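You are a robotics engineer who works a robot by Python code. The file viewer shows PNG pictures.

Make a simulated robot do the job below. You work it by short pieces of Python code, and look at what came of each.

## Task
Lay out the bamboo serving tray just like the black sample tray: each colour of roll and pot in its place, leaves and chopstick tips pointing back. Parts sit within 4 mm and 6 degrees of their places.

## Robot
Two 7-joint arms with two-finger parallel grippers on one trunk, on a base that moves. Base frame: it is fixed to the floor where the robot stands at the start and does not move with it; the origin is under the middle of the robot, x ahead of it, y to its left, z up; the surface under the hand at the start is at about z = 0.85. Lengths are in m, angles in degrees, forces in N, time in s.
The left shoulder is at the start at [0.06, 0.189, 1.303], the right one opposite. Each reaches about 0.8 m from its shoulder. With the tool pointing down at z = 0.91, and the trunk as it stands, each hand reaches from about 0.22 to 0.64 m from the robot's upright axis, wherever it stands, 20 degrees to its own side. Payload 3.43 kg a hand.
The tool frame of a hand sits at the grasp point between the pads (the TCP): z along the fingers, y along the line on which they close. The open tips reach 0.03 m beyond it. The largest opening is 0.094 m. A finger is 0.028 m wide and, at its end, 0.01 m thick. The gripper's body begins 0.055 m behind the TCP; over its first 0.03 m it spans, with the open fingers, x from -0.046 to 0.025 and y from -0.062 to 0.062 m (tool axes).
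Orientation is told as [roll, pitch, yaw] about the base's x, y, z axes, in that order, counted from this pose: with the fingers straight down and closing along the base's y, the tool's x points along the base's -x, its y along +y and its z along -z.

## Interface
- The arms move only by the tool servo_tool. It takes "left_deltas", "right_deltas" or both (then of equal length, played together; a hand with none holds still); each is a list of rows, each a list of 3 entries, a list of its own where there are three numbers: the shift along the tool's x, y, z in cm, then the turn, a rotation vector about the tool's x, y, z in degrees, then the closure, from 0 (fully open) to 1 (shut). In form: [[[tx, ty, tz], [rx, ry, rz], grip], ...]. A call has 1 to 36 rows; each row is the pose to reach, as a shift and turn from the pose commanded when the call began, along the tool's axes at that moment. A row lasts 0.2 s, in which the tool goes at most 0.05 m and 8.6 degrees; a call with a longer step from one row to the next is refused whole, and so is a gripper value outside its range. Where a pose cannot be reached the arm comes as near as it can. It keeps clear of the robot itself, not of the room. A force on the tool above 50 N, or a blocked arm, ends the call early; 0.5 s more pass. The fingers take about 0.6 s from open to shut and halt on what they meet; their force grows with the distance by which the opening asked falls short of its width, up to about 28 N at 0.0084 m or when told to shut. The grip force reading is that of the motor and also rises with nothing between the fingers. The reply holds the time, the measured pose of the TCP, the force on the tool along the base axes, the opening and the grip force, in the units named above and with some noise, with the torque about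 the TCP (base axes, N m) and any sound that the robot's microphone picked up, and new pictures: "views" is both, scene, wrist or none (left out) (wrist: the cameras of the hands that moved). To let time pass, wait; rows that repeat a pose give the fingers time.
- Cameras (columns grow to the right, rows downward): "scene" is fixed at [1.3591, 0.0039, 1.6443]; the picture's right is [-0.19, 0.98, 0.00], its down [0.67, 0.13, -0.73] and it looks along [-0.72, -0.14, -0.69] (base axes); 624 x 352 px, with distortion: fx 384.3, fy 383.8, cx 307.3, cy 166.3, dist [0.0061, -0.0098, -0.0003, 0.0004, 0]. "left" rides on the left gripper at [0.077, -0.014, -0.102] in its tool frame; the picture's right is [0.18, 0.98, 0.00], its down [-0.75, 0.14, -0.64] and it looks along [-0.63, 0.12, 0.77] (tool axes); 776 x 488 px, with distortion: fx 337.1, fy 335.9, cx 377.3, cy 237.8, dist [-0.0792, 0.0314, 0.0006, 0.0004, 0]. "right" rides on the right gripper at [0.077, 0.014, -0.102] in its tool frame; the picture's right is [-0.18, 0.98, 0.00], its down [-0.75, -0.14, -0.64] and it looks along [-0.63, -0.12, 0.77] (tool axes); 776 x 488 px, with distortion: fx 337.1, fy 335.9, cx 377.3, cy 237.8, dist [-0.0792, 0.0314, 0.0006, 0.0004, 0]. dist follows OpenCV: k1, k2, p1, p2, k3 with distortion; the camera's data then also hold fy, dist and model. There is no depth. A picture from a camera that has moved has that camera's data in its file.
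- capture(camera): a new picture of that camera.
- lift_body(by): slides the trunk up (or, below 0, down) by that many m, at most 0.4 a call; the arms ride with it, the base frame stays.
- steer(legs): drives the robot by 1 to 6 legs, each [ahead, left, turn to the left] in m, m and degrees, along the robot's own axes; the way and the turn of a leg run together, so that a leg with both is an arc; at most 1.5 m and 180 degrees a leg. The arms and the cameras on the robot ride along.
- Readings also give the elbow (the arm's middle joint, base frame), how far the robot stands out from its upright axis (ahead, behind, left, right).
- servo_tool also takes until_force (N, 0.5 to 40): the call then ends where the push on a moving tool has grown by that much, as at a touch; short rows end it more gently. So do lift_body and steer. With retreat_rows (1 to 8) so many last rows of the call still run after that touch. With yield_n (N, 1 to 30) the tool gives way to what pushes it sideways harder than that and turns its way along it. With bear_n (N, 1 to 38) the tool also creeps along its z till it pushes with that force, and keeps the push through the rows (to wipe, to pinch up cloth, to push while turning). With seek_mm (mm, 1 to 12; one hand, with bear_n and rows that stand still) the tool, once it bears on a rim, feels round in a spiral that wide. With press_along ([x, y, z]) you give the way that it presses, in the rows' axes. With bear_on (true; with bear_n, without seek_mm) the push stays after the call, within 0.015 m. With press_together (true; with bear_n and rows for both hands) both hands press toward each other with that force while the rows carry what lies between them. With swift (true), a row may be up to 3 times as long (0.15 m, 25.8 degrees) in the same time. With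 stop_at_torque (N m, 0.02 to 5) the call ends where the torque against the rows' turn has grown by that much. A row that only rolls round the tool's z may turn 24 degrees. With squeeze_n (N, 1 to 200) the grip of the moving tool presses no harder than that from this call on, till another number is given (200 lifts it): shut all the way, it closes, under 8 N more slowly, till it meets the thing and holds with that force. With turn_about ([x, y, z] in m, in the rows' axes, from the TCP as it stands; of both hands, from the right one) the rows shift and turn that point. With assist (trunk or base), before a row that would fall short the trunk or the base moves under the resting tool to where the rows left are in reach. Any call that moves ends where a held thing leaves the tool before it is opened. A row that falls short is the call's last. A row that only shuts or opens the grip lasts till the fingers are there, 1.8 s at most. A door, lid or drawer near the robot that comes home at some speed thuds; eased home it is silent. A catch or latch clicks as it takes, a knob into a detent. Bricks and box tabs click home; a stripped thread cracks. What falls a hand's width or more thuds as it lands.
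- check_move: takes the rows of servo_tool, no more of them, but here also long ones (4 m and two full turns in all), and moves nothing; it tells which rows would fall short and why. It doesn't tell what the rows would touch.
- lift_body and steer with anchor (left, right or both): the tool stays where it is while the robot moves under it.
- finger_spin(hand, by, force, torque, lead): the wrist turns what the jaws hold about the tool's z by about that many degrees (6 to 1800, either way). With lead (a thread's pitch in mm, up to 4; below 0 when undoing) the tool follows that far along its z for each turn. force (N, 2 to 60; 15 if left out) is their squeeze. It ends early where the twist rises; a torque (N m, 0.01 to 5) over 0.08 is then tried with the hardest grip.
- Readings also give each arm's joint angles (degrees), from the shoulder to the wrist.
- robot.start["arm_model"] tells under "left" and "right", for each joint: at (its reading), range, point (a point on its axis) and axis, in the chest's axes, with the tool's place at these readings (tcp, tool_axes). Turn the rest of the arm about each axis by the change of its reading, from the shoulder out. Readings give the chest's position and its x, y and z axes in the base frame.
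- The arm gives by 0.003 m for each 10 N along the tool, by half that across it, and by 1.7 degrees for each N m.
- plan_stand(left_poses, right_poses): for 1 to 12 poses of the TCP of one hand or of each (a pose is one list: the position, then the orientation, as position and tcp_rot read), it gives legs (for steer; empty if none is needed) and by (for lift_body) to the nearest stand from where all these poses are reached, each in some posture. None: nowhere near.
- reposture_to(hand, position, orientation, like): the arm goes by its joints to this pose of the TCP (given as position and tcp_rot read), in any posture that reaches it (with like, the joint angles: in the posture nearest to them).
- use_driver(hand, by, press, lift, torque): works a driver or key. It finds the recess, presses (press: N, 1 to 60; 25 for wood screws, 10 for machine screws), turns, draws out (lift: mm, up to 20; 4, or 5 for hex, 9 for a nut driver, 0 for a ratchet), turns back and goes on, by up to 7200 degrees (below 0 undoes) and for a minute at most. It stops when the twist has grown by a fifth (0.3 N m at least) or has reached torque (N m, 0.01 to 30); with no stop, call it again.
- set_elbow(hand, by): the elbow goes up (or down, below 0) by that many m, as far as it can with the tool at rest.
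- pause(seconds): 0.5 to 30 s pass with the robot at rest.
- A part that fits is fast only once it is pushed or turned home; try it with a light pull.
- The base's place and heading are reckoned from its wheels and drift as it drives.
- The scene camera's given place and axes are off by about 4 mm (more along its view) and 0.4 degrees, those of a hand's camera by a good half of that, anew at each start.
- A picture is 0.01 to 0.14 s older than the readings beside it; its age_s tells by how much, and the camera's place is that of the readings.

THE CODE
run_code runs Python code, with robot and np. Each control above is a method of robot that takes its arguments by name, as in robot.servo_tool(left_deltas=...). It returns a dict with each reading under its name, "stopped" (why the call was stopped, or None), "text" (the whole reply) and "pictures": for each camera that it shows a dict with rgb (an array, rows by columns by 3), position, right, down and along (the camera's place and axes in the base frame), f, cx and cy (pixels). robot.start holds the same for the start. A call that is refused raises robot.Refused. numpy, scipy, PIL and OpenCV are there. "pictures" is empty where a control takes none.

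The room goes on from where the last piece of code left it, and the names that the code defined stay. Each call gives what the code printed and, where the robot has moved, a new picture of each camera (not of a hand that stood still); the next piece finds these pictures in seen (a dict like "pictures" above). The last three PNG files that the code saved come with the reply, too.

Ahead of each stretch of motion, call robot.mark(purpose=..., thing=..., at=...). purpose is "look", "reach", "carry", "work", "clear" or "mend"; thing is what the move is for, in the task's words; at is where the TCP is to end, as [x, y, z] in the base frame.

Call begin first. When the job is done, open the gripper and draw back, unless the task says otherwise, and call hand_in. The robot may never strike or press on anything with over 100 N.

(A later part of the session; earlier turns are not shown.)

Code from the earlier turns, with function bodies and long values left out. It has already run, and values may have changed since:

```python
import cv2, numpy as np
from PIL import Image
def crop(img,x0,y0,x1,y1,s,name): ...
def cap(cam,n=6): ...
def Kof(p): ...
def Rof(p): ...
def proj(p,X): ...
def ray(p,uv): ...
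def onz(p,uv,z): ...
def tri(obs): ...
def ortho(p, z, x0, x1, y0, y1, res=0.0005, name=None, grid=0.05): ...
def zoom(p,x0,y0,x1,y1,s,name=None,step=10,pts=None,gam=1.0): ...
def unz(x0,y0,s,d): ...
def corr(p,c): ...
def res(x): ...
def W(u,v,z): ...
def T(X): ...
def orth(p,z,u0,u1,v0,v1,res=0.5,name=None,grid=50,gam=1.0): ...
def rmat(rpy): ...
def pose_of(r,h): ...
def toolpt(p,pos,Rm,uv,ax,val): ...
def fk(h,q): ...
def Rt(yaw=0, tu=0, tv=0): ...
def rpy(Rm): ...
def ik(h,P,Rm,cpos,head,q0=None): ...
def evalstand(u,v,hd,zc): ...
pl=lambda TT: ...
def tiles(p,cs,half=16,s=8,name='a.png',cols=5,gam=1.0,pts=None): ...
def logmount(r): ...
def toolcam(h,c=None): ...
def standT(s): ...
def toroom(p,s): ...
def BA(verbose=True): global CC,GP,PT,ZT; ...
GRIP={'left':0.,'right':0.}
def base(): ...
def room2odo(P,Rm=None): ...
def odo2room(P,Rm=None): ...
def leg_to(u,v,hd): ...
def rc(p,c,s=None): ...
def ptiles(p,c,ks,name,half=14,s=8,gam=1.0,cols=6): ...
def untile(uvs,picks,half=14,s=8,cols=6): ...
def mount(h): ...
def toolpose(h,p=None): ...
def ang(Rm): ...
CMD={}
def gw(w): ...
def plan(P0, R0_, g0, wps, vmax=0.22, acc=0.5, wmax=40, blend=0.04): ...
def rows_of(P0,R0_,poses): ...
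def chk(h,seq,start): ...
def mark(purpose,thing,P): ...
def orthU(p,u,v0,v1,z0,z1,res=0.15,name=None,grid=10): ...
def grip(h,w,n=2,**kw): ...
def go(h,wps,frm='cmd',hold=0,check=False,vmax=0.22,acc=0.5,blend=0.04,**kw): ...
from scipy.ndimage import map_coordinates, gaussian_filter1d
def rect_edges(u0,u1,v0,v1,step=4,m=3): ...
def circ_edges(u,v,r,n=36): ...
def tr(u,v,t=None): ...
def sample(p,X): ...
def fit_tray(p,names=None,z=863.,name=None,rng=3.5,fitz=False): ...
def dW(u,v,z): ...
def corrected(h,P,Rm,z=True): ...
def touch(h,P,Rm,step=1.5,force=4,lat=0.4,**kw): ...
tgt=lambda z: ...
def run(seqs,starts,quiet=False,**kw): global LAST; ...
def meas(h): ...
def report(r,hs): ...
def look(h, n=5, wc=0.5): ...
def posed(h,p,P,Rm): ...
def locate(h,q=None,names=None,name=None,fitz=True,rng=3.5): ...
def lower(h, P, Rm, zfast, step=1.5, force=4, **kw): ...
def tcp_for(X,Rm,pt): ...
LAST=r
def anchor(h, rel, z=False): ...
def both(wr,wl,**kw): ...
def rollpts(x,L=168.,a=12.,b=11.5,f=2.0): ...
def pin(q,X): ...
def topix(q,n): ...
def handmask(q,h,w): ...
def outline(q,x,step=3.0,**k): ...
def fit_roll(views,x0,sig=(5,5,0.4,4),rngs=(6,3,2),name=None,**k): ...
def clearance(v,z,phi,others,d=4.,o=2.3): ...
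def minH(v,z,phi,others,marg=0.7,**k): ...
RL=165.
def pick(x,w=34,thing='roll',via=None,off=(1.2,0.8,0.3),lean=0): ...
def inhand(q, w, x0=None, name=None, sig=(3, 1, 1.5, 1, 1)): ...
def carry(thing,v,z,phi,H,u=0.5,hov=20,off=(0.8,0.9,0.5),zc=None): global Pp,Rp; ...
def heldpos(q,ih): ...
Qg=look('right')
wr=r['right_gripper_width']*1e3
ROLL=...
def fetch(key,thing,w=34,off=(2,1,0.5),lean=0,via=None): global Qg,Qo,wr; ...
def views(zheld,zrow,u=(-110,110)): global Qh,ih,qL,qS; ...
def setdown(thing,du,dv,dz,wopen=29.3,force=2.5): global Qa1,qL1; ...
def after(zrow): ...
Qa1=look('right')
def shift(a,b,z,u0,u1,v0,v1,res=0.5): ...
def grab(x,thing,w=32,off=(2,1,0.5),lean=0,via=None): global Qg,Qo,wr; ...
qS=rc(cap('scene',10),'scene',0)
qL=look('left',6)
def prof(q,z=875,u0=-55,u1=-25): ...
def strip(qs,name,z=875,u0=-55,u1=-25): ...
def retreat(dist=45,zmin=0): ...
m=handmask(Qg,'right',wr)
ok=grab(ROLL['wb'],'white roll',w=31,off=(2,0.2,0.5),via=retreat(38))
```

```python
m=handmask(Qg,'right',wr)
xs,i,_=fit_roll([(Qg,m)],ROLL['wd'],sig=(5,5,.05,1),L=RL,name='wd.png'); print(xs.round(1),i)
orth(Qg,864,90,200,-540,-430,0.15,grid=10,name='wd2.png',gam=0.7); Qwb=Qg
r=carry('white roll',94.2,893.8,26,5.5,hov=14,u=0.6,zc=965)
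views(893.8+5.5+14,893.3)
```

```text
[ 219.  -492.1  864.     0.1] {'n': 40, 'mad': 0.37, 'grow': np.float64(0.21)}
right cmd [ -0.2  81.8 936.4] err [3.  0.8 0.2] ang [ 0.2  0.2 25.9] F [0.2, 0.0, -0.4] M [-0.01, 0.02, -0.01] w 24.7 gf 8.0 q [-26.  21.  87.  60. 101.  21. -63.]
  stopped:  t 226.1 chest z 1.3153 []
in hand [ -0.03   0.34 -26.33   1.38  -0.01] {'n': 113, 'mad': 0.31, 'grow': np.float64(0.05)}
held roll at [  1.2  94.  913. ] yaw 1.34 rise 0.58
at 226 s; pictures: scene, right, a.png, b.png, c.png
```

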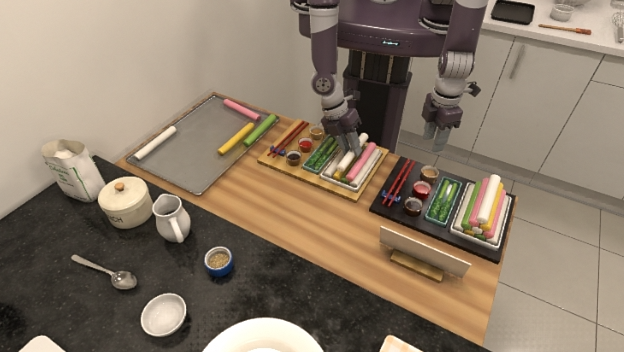

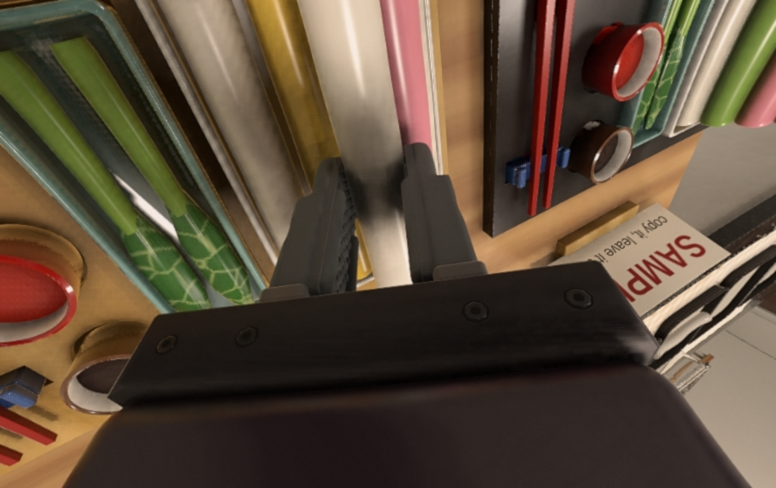

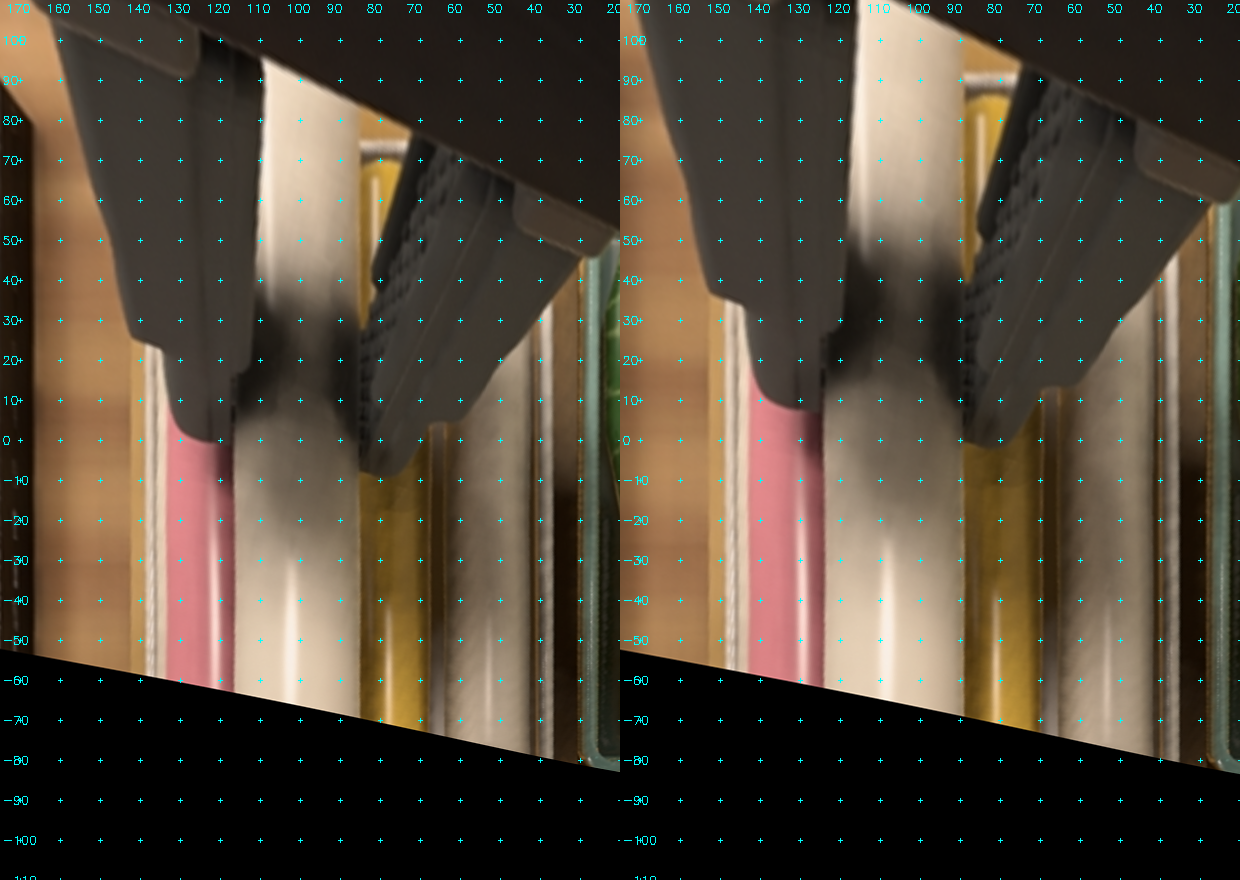

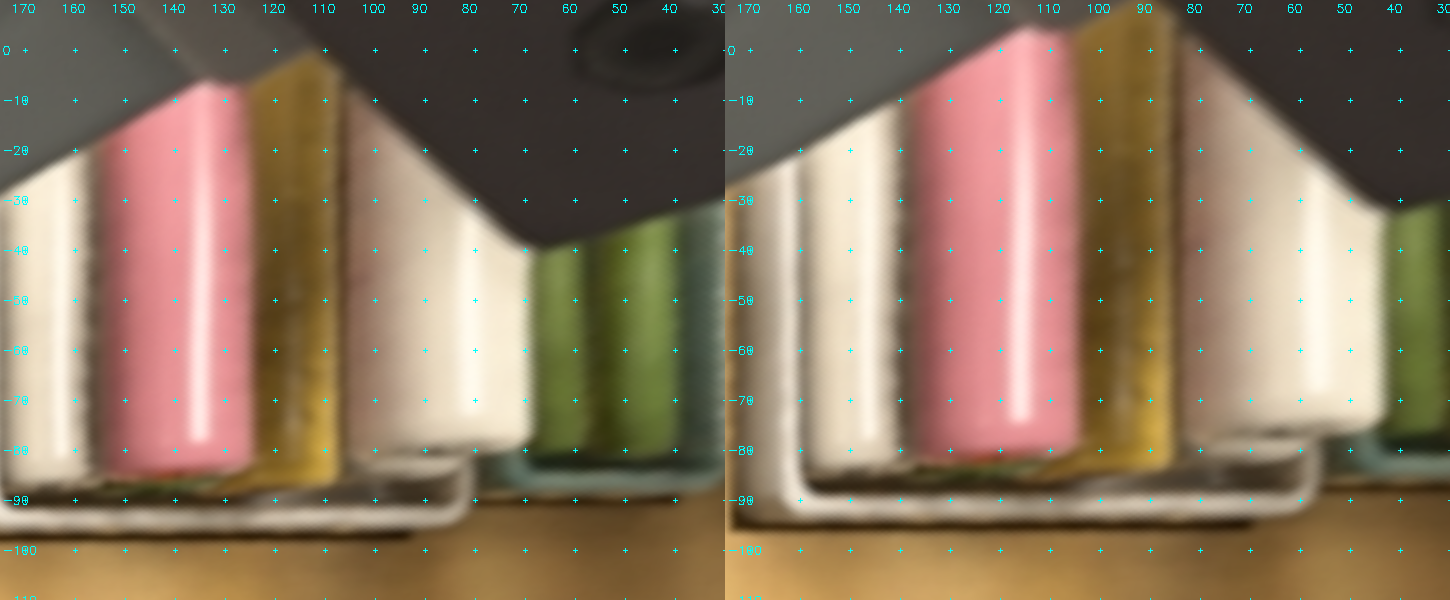

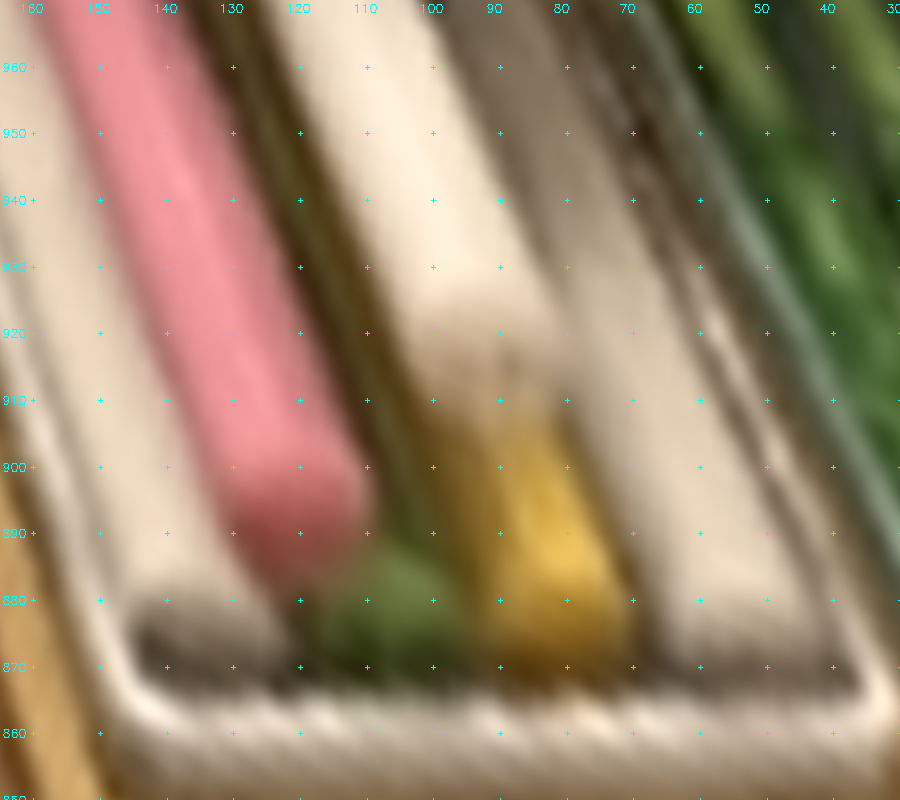

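```python
def edge_dir(q,v,z):  # slope dv/dz of the sight line through (v,z)
    c=T(q['position']); return (v-c[1])/(z-c[2]),c
print(edge_dir(qL,68.5,913.3),edge_dir(Qh,101,893.3),T(qS['position']))
def overlay(q,xs,name,box,sc):
    x0,y0,x1,y1=box; im=np.ascontiguousarray(cv2.resize(q['rgb'][y0:y1,x0:x1],None,fx=sc,fy=sc,interpolation=cv2.INTER_CUBIC))
    for x in xs:
        p,_=outline(q,x,L=RL,step=0.7); uv=topix(q,p)
        for a,b in (uv-[x0,y0]+.5)*sc-.5:
            if abs(a)<3000 and abs(b)<3000: cv2.circle(im,(int(round(a)),int(round(b))),1,(0,0,255),-1)
    Image.fromarray(im).save(name)
xs=[(1.2,94,913.3,0),(1,120.8,893.3,0)]
overlay(qL,xs,'a.png',(130,150,300,300),6); overlay(qS,xs,'b.png',(325,125,395,195),14)
```

```text
(np.float64(1.277080502441813), array([-119.48165651,  335.98876636, 1122.75333191])) (np.float64(-0.36597961706925286), array([ -73.19947065,   49.96662092, 1032.74322772])) [ 785.10101591  396.79660601 1645.10498822]
at 226 s; pictures: a.png, b.png
```

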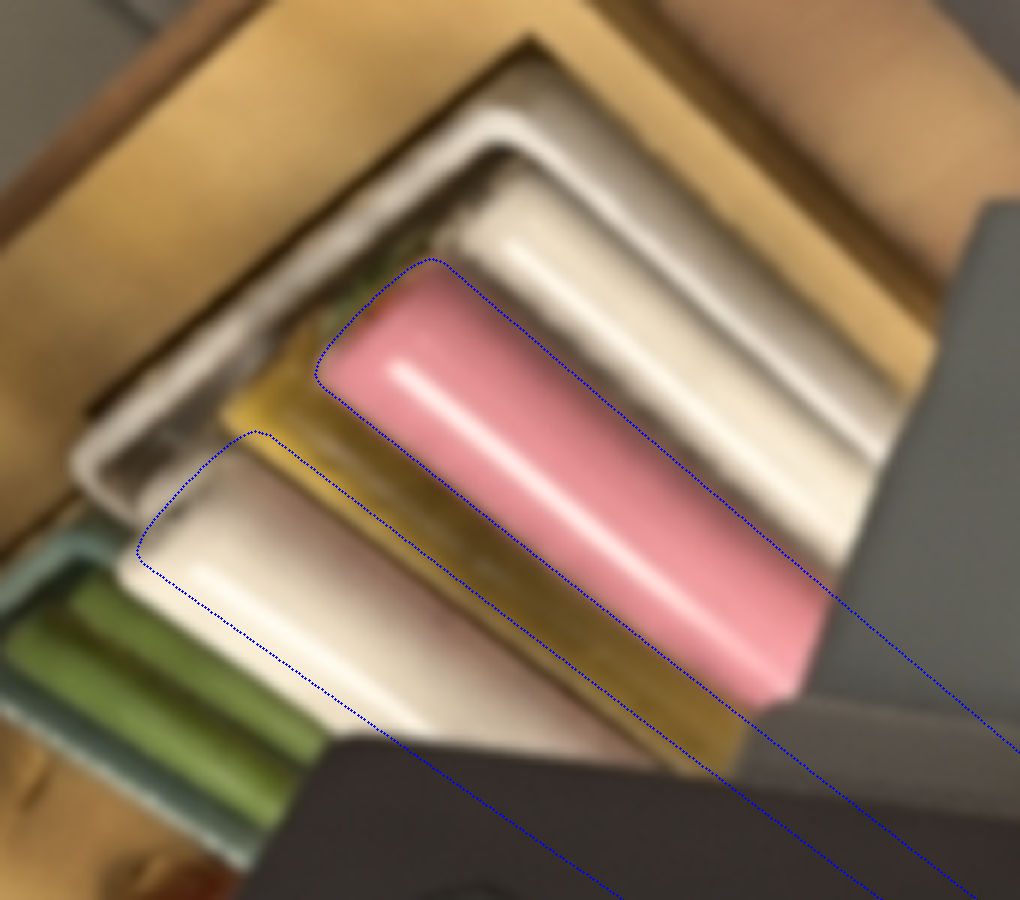

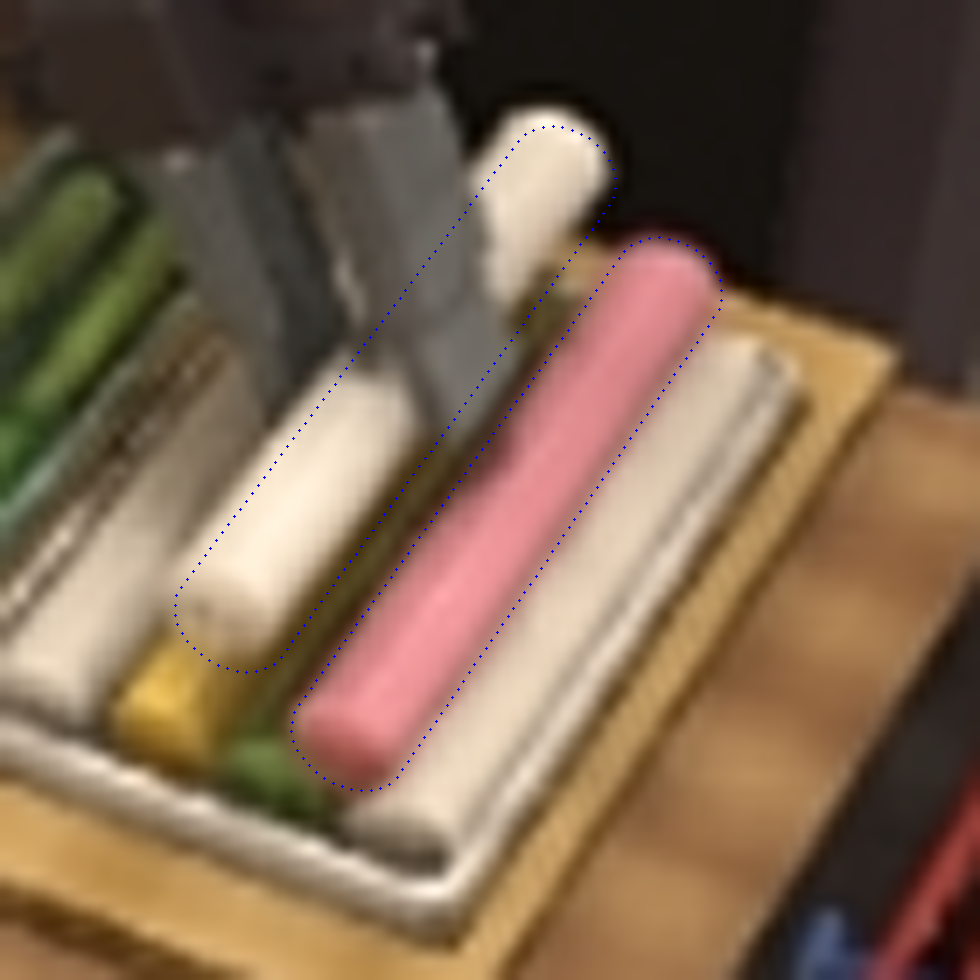

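```python
def edges(q,z,u0,u1,v0,v1,top=6):
    im=orth(q,z,u0,u1,v0,v1,0.1,grid=0); lab=cv2.cvtColor(im.astype(np.float32)/255,cv2.COLOR_RGB2Lab).mean(0)*[0.5,1,1]
    g=np.linalg.norm(gaussian_filter1d(lab,3,axis=0,order=1),axis=1); pk=[i for i in range(2,len(g)-2) if g[i]>g[i-1] and g[i]>=g[i+1]]
    pk=sorted(sorted(pk,key=lambda i:-g[i])[:top]); return [(round(v1-0.1*i,1),round(float(g[i]),2)) for i in pk]
ims=[]
for nm,q in (('pink laid',Qa1),('white at pick',Qwb),('white now',Qh)):
    p=posed('right',q['raw'],W(0,0,1000),Rt(0))
    for u0,u1 in((-60,-50),(-30,-20)): print(nm,u0,edges(p,973.7,u0,u1,-18,18))
    ims.append(orth(p,973.7,-65,10,-25,25,0.11,grid=10,gam=0.8))
Image.fromarray(np.hstack(ims)).save('a.png')
```

```text
pink laid -60 [(17.5, 0.3), (16.5, 0.44), (12.5, 1.81), (-0.8, 0.41), (-12.1, 2.45), (-15.6, 0.31)]
pink laid -30 [(17.3, 0.3), (15.5, 0.21), (12.6, 1.49), (-12.1, 2.08), (-14.4, 0.45), (-15.9, 0.42)]
white at pick -60 [(12.1, 1.78), (1.5, 0.54), (-0.4, 0.55), (-9.1, 0.15), (-13.0, 0.47), (-14.3, 1.09)]
white at pick -30 [(15.7, 0.57), (13.5, 0.51), (12.1, 0.63), (-11.1, 0.21), (-13.3, 1.19), (-15.4, 0.17)]
white now -60 [(16.5, 1.79), (14.9, 1.83), (12.2, 2.69), (2.4, 0.69), (0.2, 0.72), (-13.3, 1.79)]
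white now -30 [(17.1, 0.47), (15.4, 0.7), (12.3, 2.22), (-13.3, 1.28), (-14.8, 0.21), (-16.9, 0.16)]
at 226 s; pictures: a.png
```

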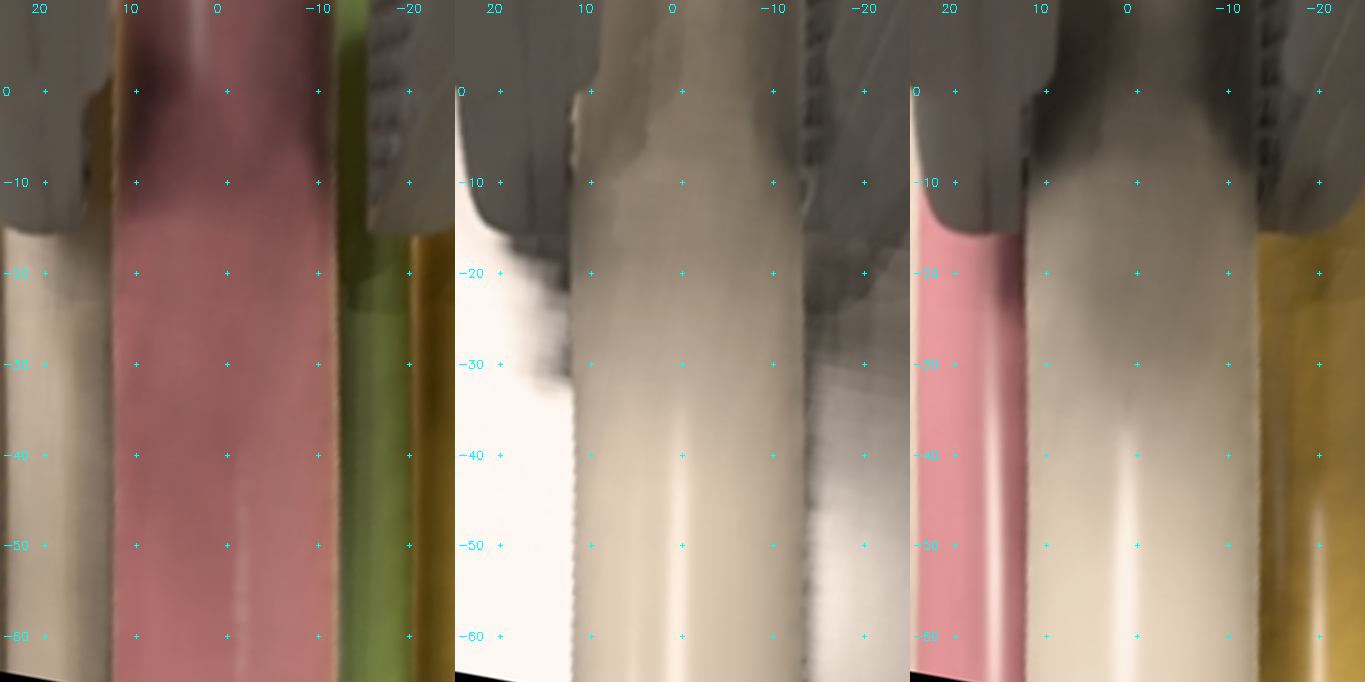

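```python
setdown('white roll',-0.9,0.4,-14.3,wopen=30,force=2.0)
after(893.5)
```

```text
right cmd [ -1.1  82.2 922.1] err [ 2.5  1.8 -0.4] ang [ 0.2  0.2 25.9] F [-0.1, -0.8, -0.4] M [-0.03, -0.03, -0.02] w 24.7 gf 8.1 q [-27.  26.  86.  59. 106.  22. -68.]
  stopped:  t 227.5 chest z 1.3149 []
right cmd [ -1.1  82.2 922.1] err [ 2.7  2.1 -0.2] ang [ 0.2  0.3 25.9] F [-0.4, -0.1, -0.6] M [0.0, 0.03, 0.0] w 29.7 gf 0.4 q [-27.  26.  85.  59. 106.  22. -68.]
  stopped:  t 228.3 chest z 1.3149 ['left_mean force: [-0.2, 0.07, 0.43]', 'right_mean force: [-0.23, -0.26, -0.33]']
at 228 s; pictures: scene, right, a.png, c.png
```

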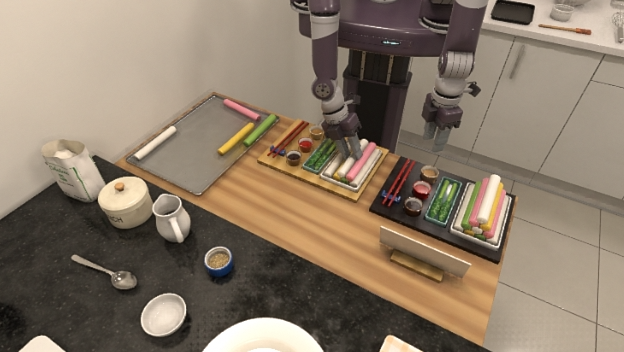

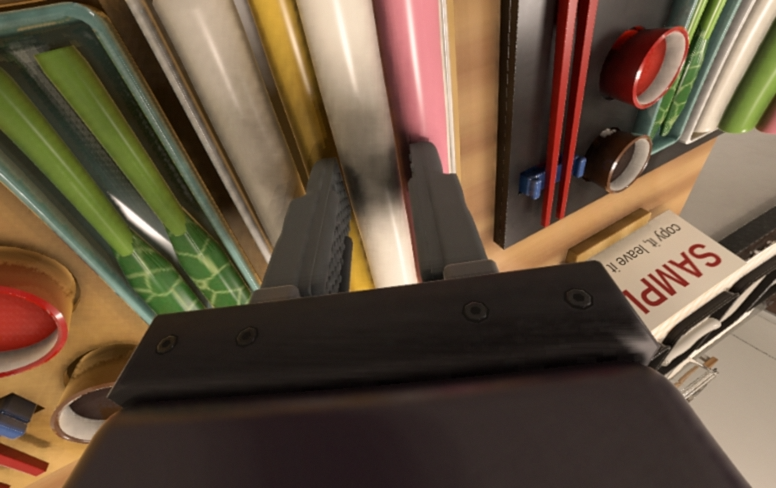

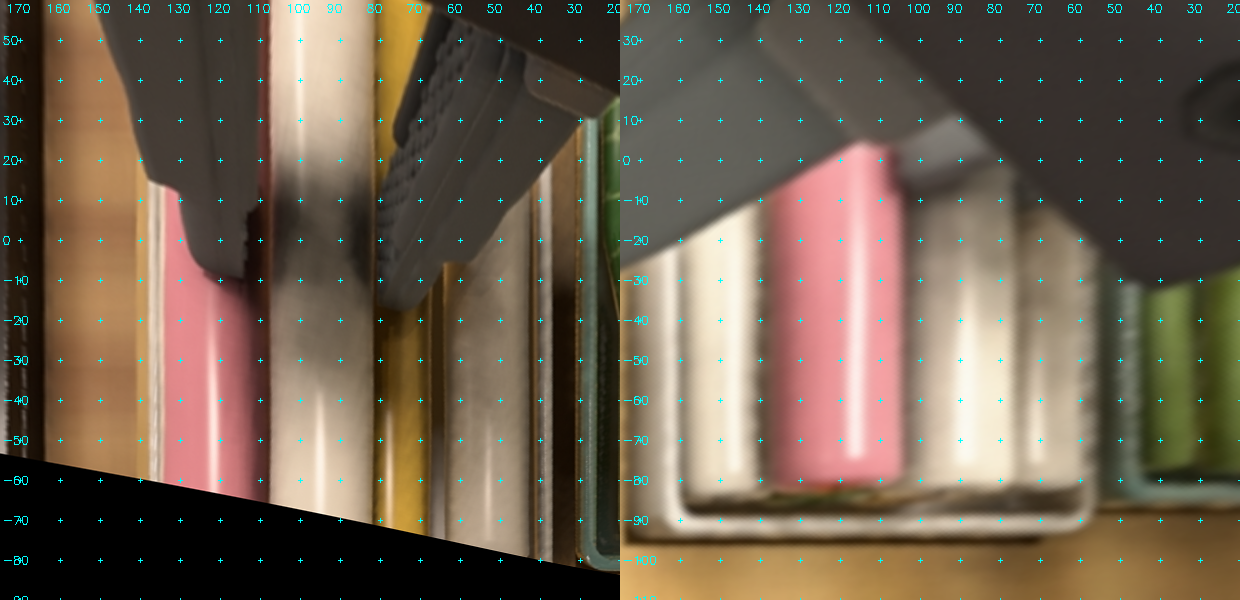

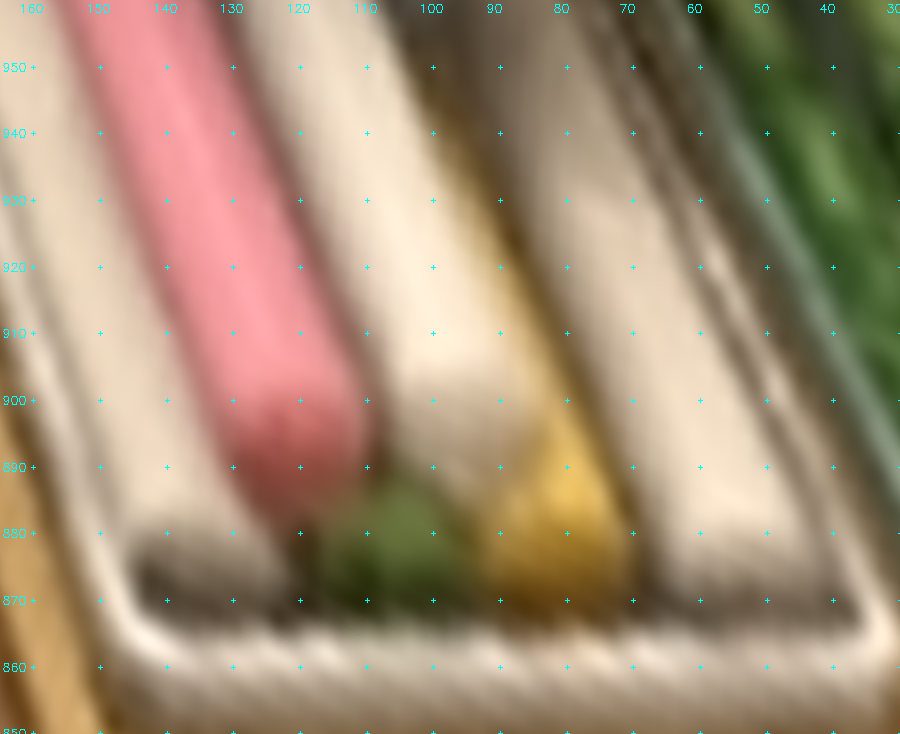

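```python
x=ROLL['g1']; Rg=Rt(x[3],tu=3); Pg=tcp_for(W(x[0]-1.5,x[1]-0.7,863.8),Rg,(0,0,26.3)); up=-Rg[:,2]*1e-3
mark('reach','green roll',Pg)
r=go('right',retreat(38)+[(Pg+up*55,Rg,gw(30)),(Pg+up*22,Rg,gw(30),0.1)],blend=0.022)
Qo=look('right',6); m=handmask(Qo,'right',30)
xs,i,_=fit_roll([(Qo,m)],x,sig=(5,5,.05,2),L=RL); print(xs.round(1),i)
Image.fromarray(np.hstack([orth(Qo,864,-90,60,-310,-195,0.18,grid=10),orth(Qo,882,-90,60,-310,-195,0.18,grid=10)])).save('a.png')
print(T(Qo['position']),edges(Qo,864,-60,-40,-260,-205),edges(Qo,864,-30,-15,-260,-205))
```

```text
right cmd [  -1.8 -244.3  912. ] err [ 2.6  0.  -1.7] ang [2.5 0.1 3. ] F [-1.5, 0.7, 0.8] M [0.02, -0.02, 0.01] w 29.6 gf 0.0 q [ 29.  23.  83.  74.  64.   3. -86.]
  stopped:  t 231.2 chest z 1.3167 []
[  -0.3 -240.   864.     3.3] {'n': 169, 'mad': 0.6, 'grow': np.float64(0.03)}
[ -75.53043618 -239.59289487 1012.15000413] [(-222.5, 2.44), (-223.5, 2.41), (-230.4, 1.98), (-241.3, 1.05), (-243.3, 0.99), (-254.8, 1.31)] [(-222.4, 1.71), (-223.5, 1.81), (-226.1, 0.49), (-229.1, 1.58), (-253.7, 0.83), (-258.7, 0.42)]
at 231 s; pictures: scene, right, a.png
```

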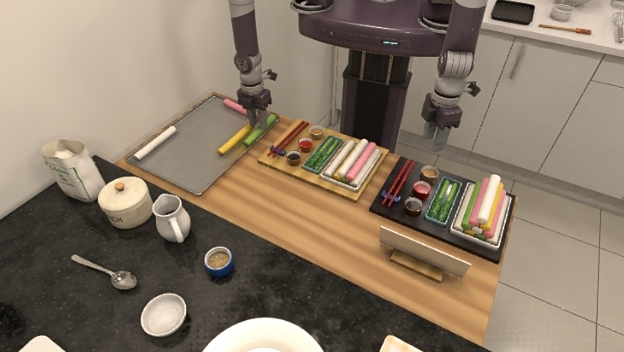

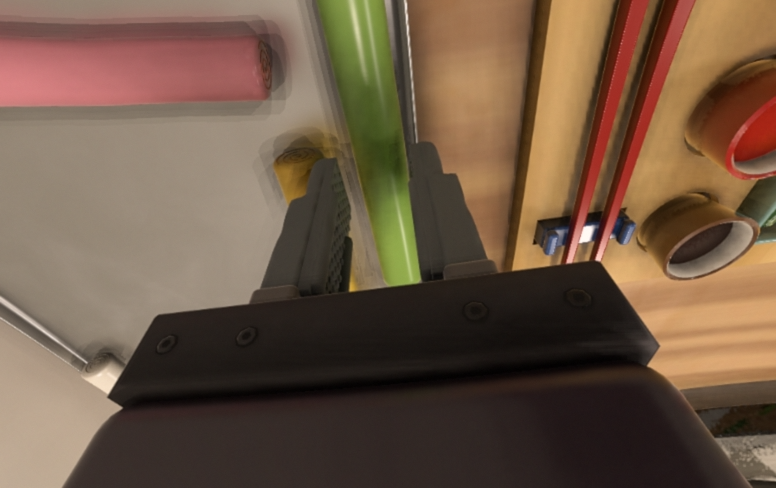

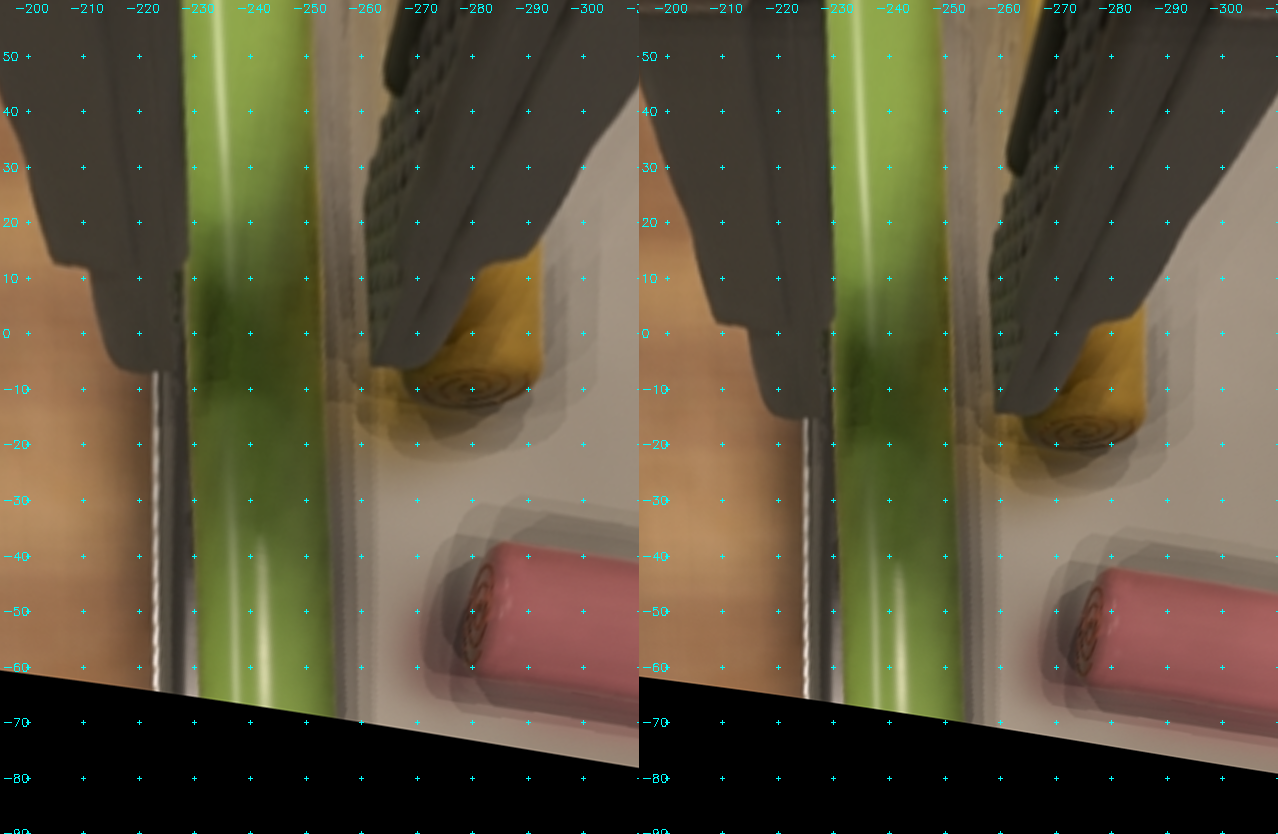

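```python
Pg2=Pg+dW(0,1.2,0.6)
r=lower('right',Pg2,Rg,T(Pg2)[2]+4,step=1.5,force=2.0)
Qo=look('right'); ih=inhand(Qo,30,sig=(3,5,1,3,.5))
def depth(q):
    p=posed('right',q['raw'],W(0,0,1000),Rt(0)); out=[]
    for u0,u1 in((-60,-50),(-45,-35),(-30,-20)):
        a=max(edges(p,973.7,u0,u1,9.5,15.5,1)); b=max(edges(p,973.7,u0,u1,-15.5,-9.5,1)); w=a[0]-b[0]
        out.append((round(w,1),round((a[0]+b[0])/2,1),round(128.3*24.6/w-102,1)))
    print('width, middle, tool z:',out)
depth(Qo)
if abs(ih[1])<2.5 and not LAST['stopped']:
    r=grip('right',None,n=1,squeeze_n=10); Qg=look('right'); wr=r['right_gripper_width']*1e3; depth(Qg)
```

```text
right cmd [  -1.8 -242.   890.7] err [ 2.1  0.1 -0.3] ang [2.5 0.  3. ] F [0.9, -0.6, 1.9] M [0.02, -0.07, 0.03] w 29.7 gf 0.3 q [ 29.  26.  86.  67.  64.   3. -86.]
  stopped: stopped in row 7 (right hand): the force on the tool changed by as much as was asked; the  t 233.4 chest z 1.3167 []
in hand [ -0.     0.65 -26.3    0.27  -0.  ] {'n': 149, 'mad': 0.28, 'grow': np.float64(0.01)}
width, middle, tool z: [(24.5, 0.4, 26.8), (24.6, 0.3, 26.3), (24.7, 0.3, 25.8)]
at 233 s; pictures: scene, right
```

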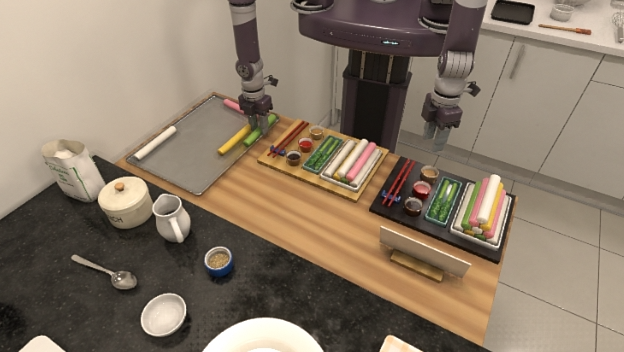

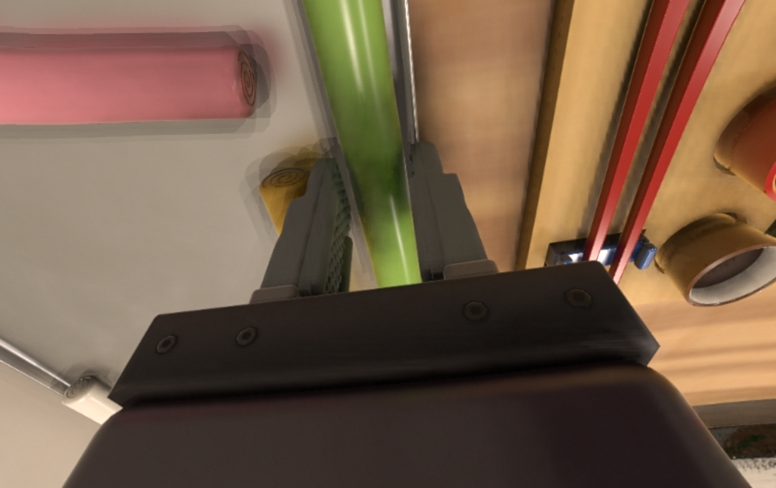

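```python
P,Rm=CMD['right']; P1=P+dW(0,0,0.9)
r=run({'right':[(P1,Rm,GRIP['right']),(P1,Rm,1.0)]},{'right':CMD['right']},squeeze_n=10)
Qg=look('right'); wr=r['right_gripper_width']*1e3; depth(Qg)
m=handmask(Qg,'right',wr)
for k in ['y1','p2']:
    xs,i,_=fit_roll([(Qg,m)],ROLL[k],sig=(5,5,.05,2),L=RL); print(k,ROLL[k],xs.round(1),i)
orth(Qg,864,-100,40,-420,-200,0.2,grid=10,name='a.png'); Qg1=Qg
```

```text
right cmd [  -1.8 -242.   891.6] err [ 1.6  0.  -0.1] ang [2.5 0.3 2.9] F [-0.1, -0.3, 0.1] M [-0.01, -0.01, -0.01] w 24.5 gf 8.4 q [ 28.  26.  86.  68.  64.   3. -86.]
  stopped:  t 235.3 chest z 1.3167 []
width, middle, tool z: [(24.4, 0.1, 27.4), (24.6, 0.0, 26.3), (24.7, 0.0, 25.8)]
y1 (73.2, -280.1, 864, 0.4) [  72.6 -279.2  864.     0.5] {'n': 41, 'mad': 0.05, 'grow': np.float64(0.16)}
p2 (-62.3, -363.3, 864, -98.4) [ -61.6 -363.3  864.   -98.4] {'n': 242, 'mad': 0.5, 'grow': np.float64(0.0)}
at 235 s; pictures: scene, right, a.png
```

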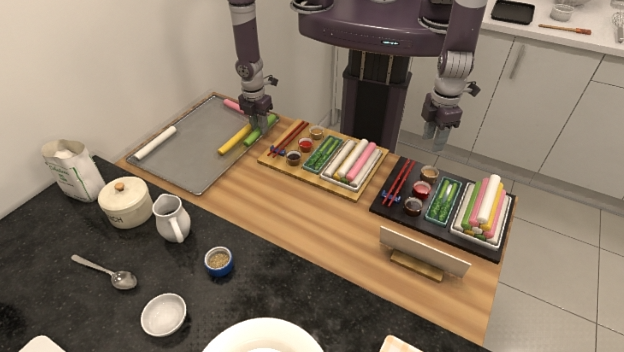

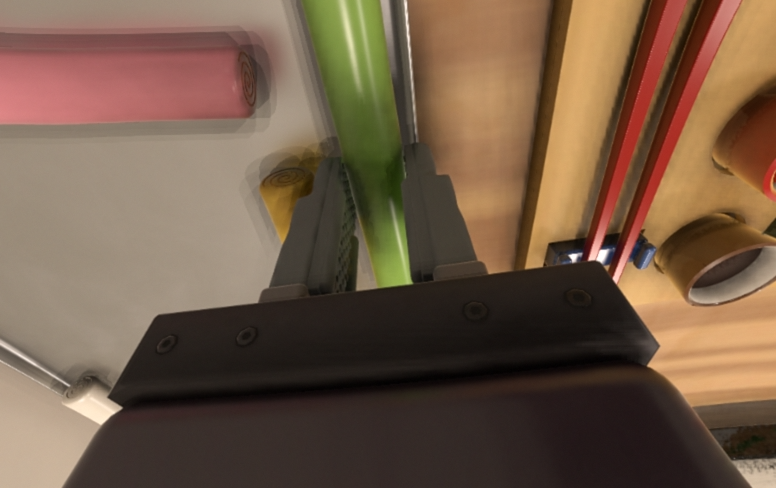

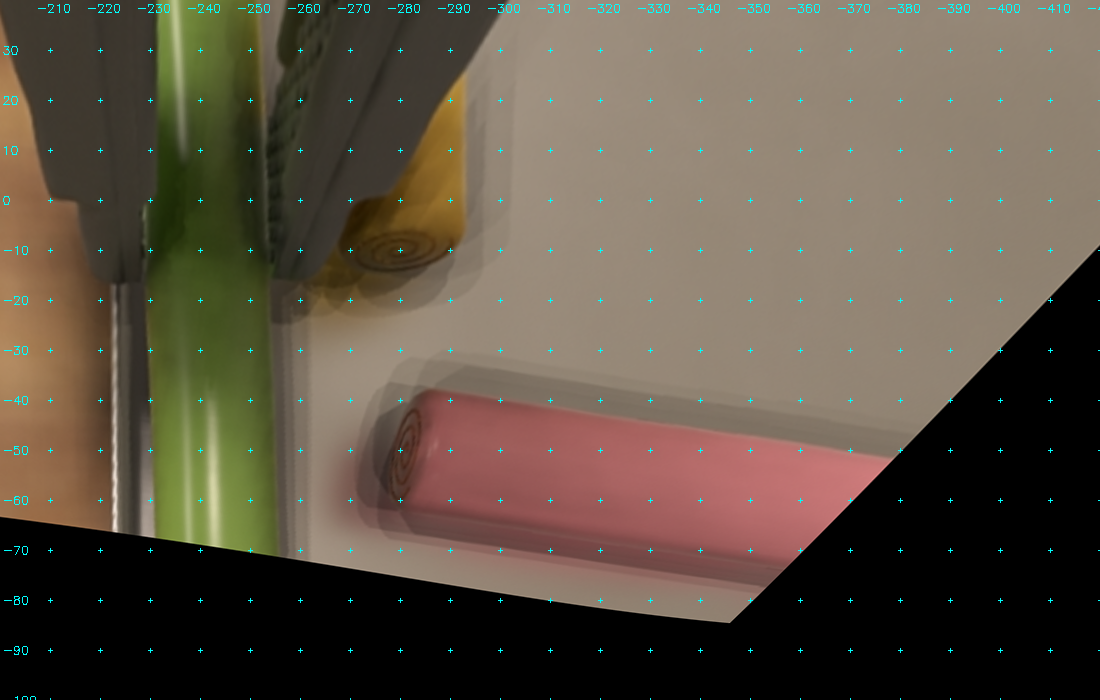

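```python
r=carry('green roll',67.4,892.9,26,6.3,hov=14,u=-0.2,zc=962)
views(892.9+6.3+14,893.3); depth(Qh)
```

```text
right cmd [ -1.   55.  936.3] err [1.4 1.3 0.2] ang [ 0.1  0.1 26. ] F [0.1, -0.3, -0.3] M [-0.01, 0.05, 0.01] w 24.5 gf 8.0 q [-22.  22.  86.  65. 107.  23. -74.]
  stopped:  t 238.6 chest z 1.3192 []
in hand [ -0.01   0.21 -26.31   0.32  -0.  ] {'n': 134, 'mad': 0.23, 'grow': np.float64(0.08)}
held roll at [ -0.3  67.4 912.9] yaw 0.35 rise 0.11
width, middle, tool z: [(24.5, -0.1, 26.8), (24.5, -0.2, 26.8), (24.6, 0.0, 26.3)]
at 239 s; pictures: scene, right, a.png, b.png, c.png
```

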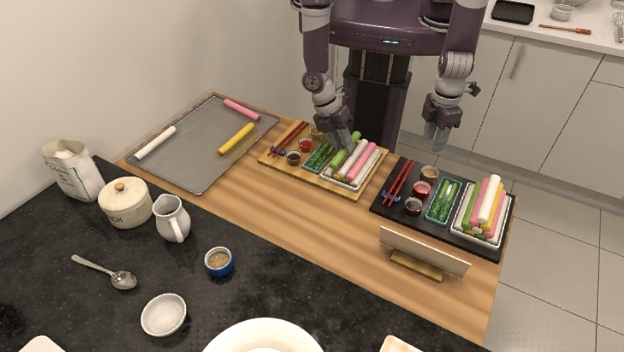

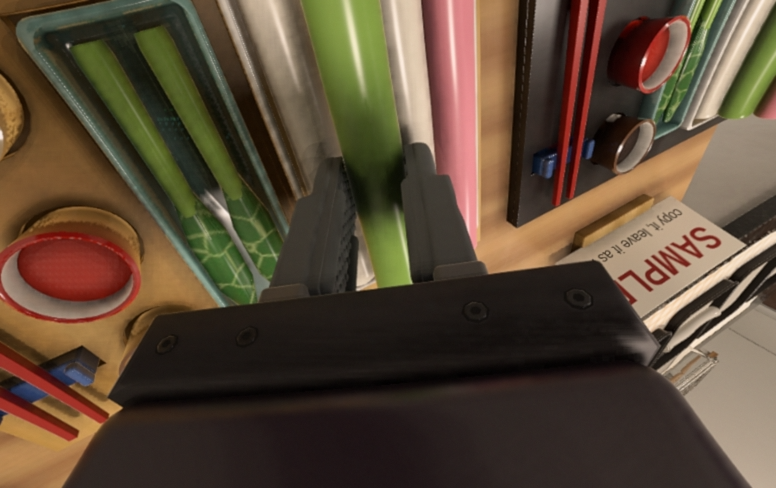

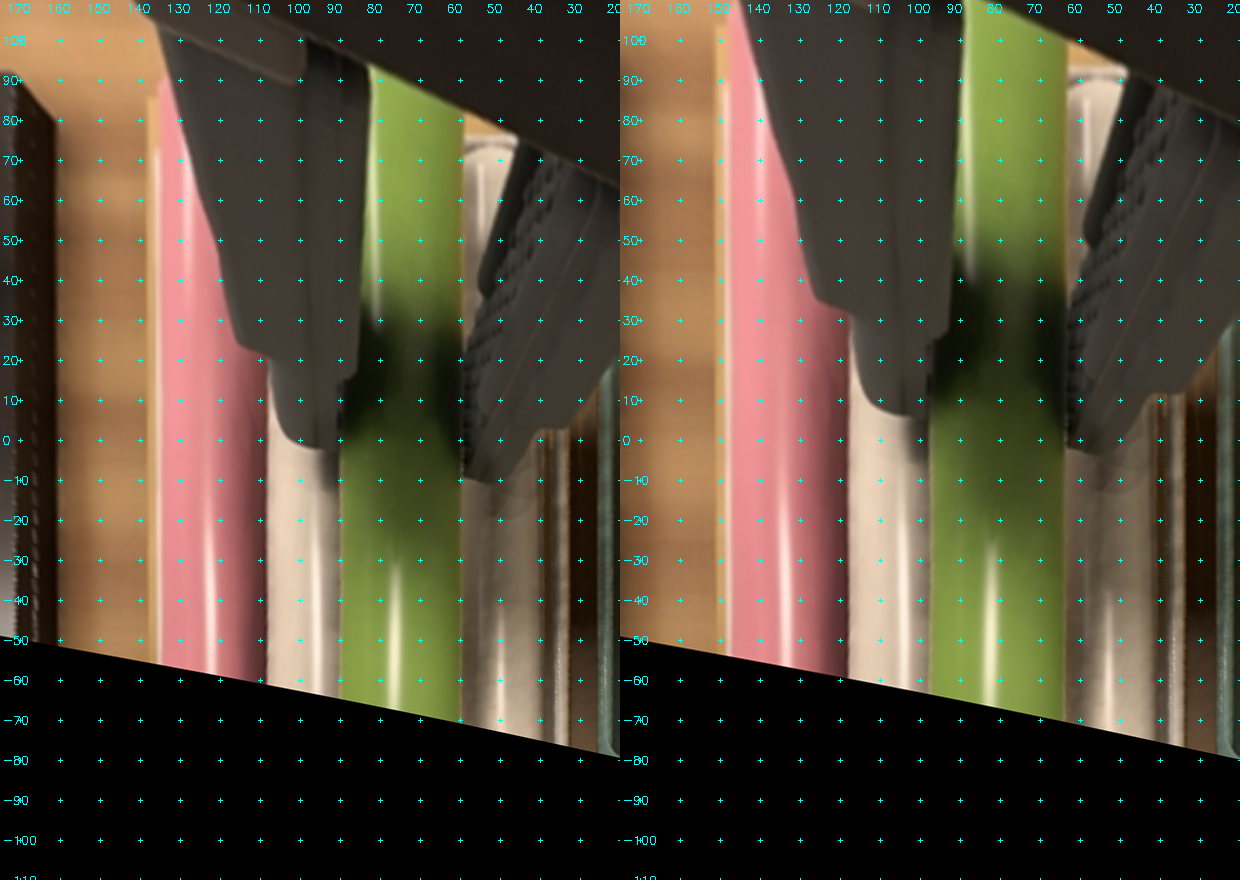

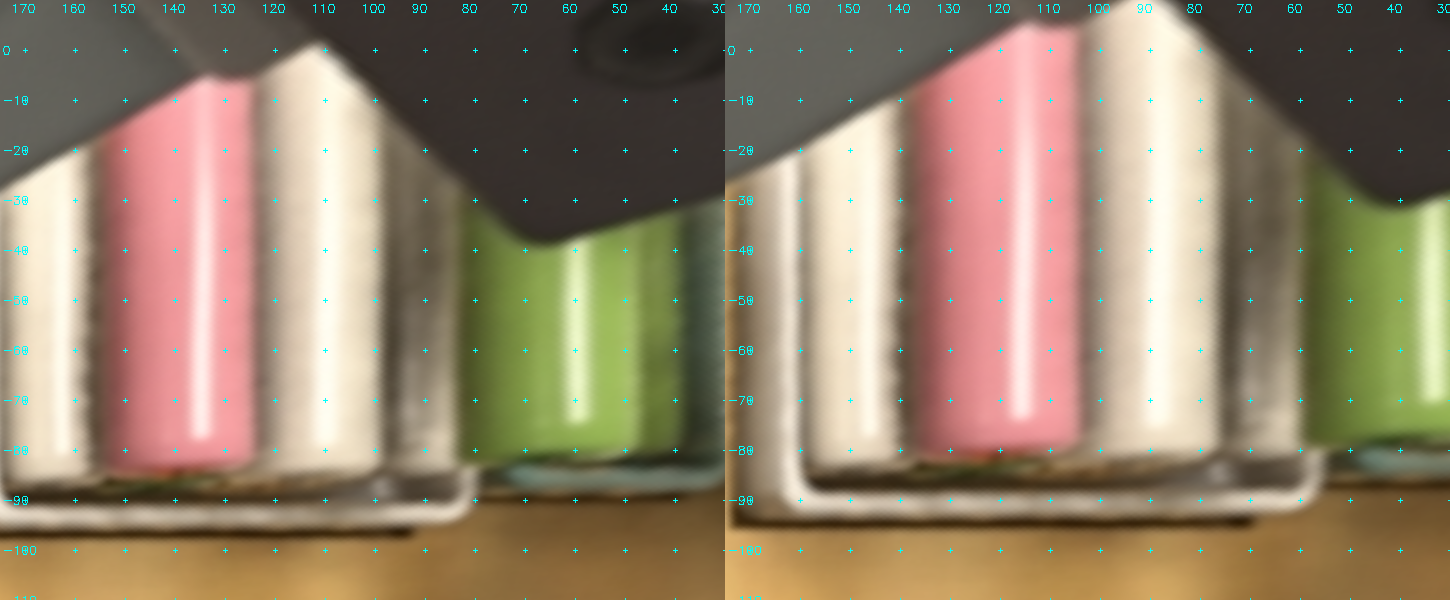

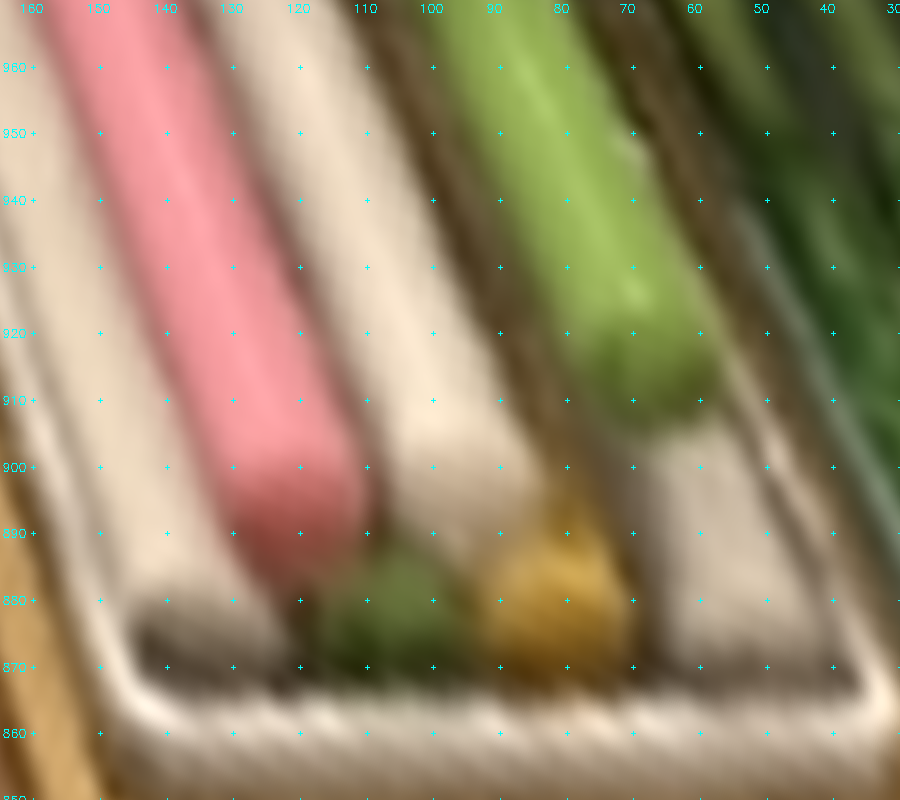

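```python
setdown('green roll',0.6,-0.3,-14.4,wopen=30,force=2.0)
after(893.3)
```

```text
right cmd [ -0.4  54.7 921.9] err [ 1.   1.6 -0.2] ang [ 0.1  0.1 26. ] F [-0.7, 0.9, -0.7] M [-0.01, 0.0, 0.01] w 24.5 gf 9.0 q [-22.  26.  85.  63. 110.  24. -77.]
  stopped:  t 239.9 chest z 1.3196 []
right cmd [ -0.4  54.7 921.9] err [ 0.7  1.3 -0.6] ang [ 0.   0.2 25.9] F [0.1, 0.4, 0.0] M [0.01, 0.03, 0.0] w 29.5 gf 0.0 q [-22.  26.  85.  63. 110.  23. -77.]
  stopped:  t 240.7 chest z 1.3196 ['left_mean force: [-0.24, 0.15, 0.01]', 'right_mean force: [-0.31, -0.14, -0.3]']
at 241 s; pictures: scene, right, a.png, c.png
```

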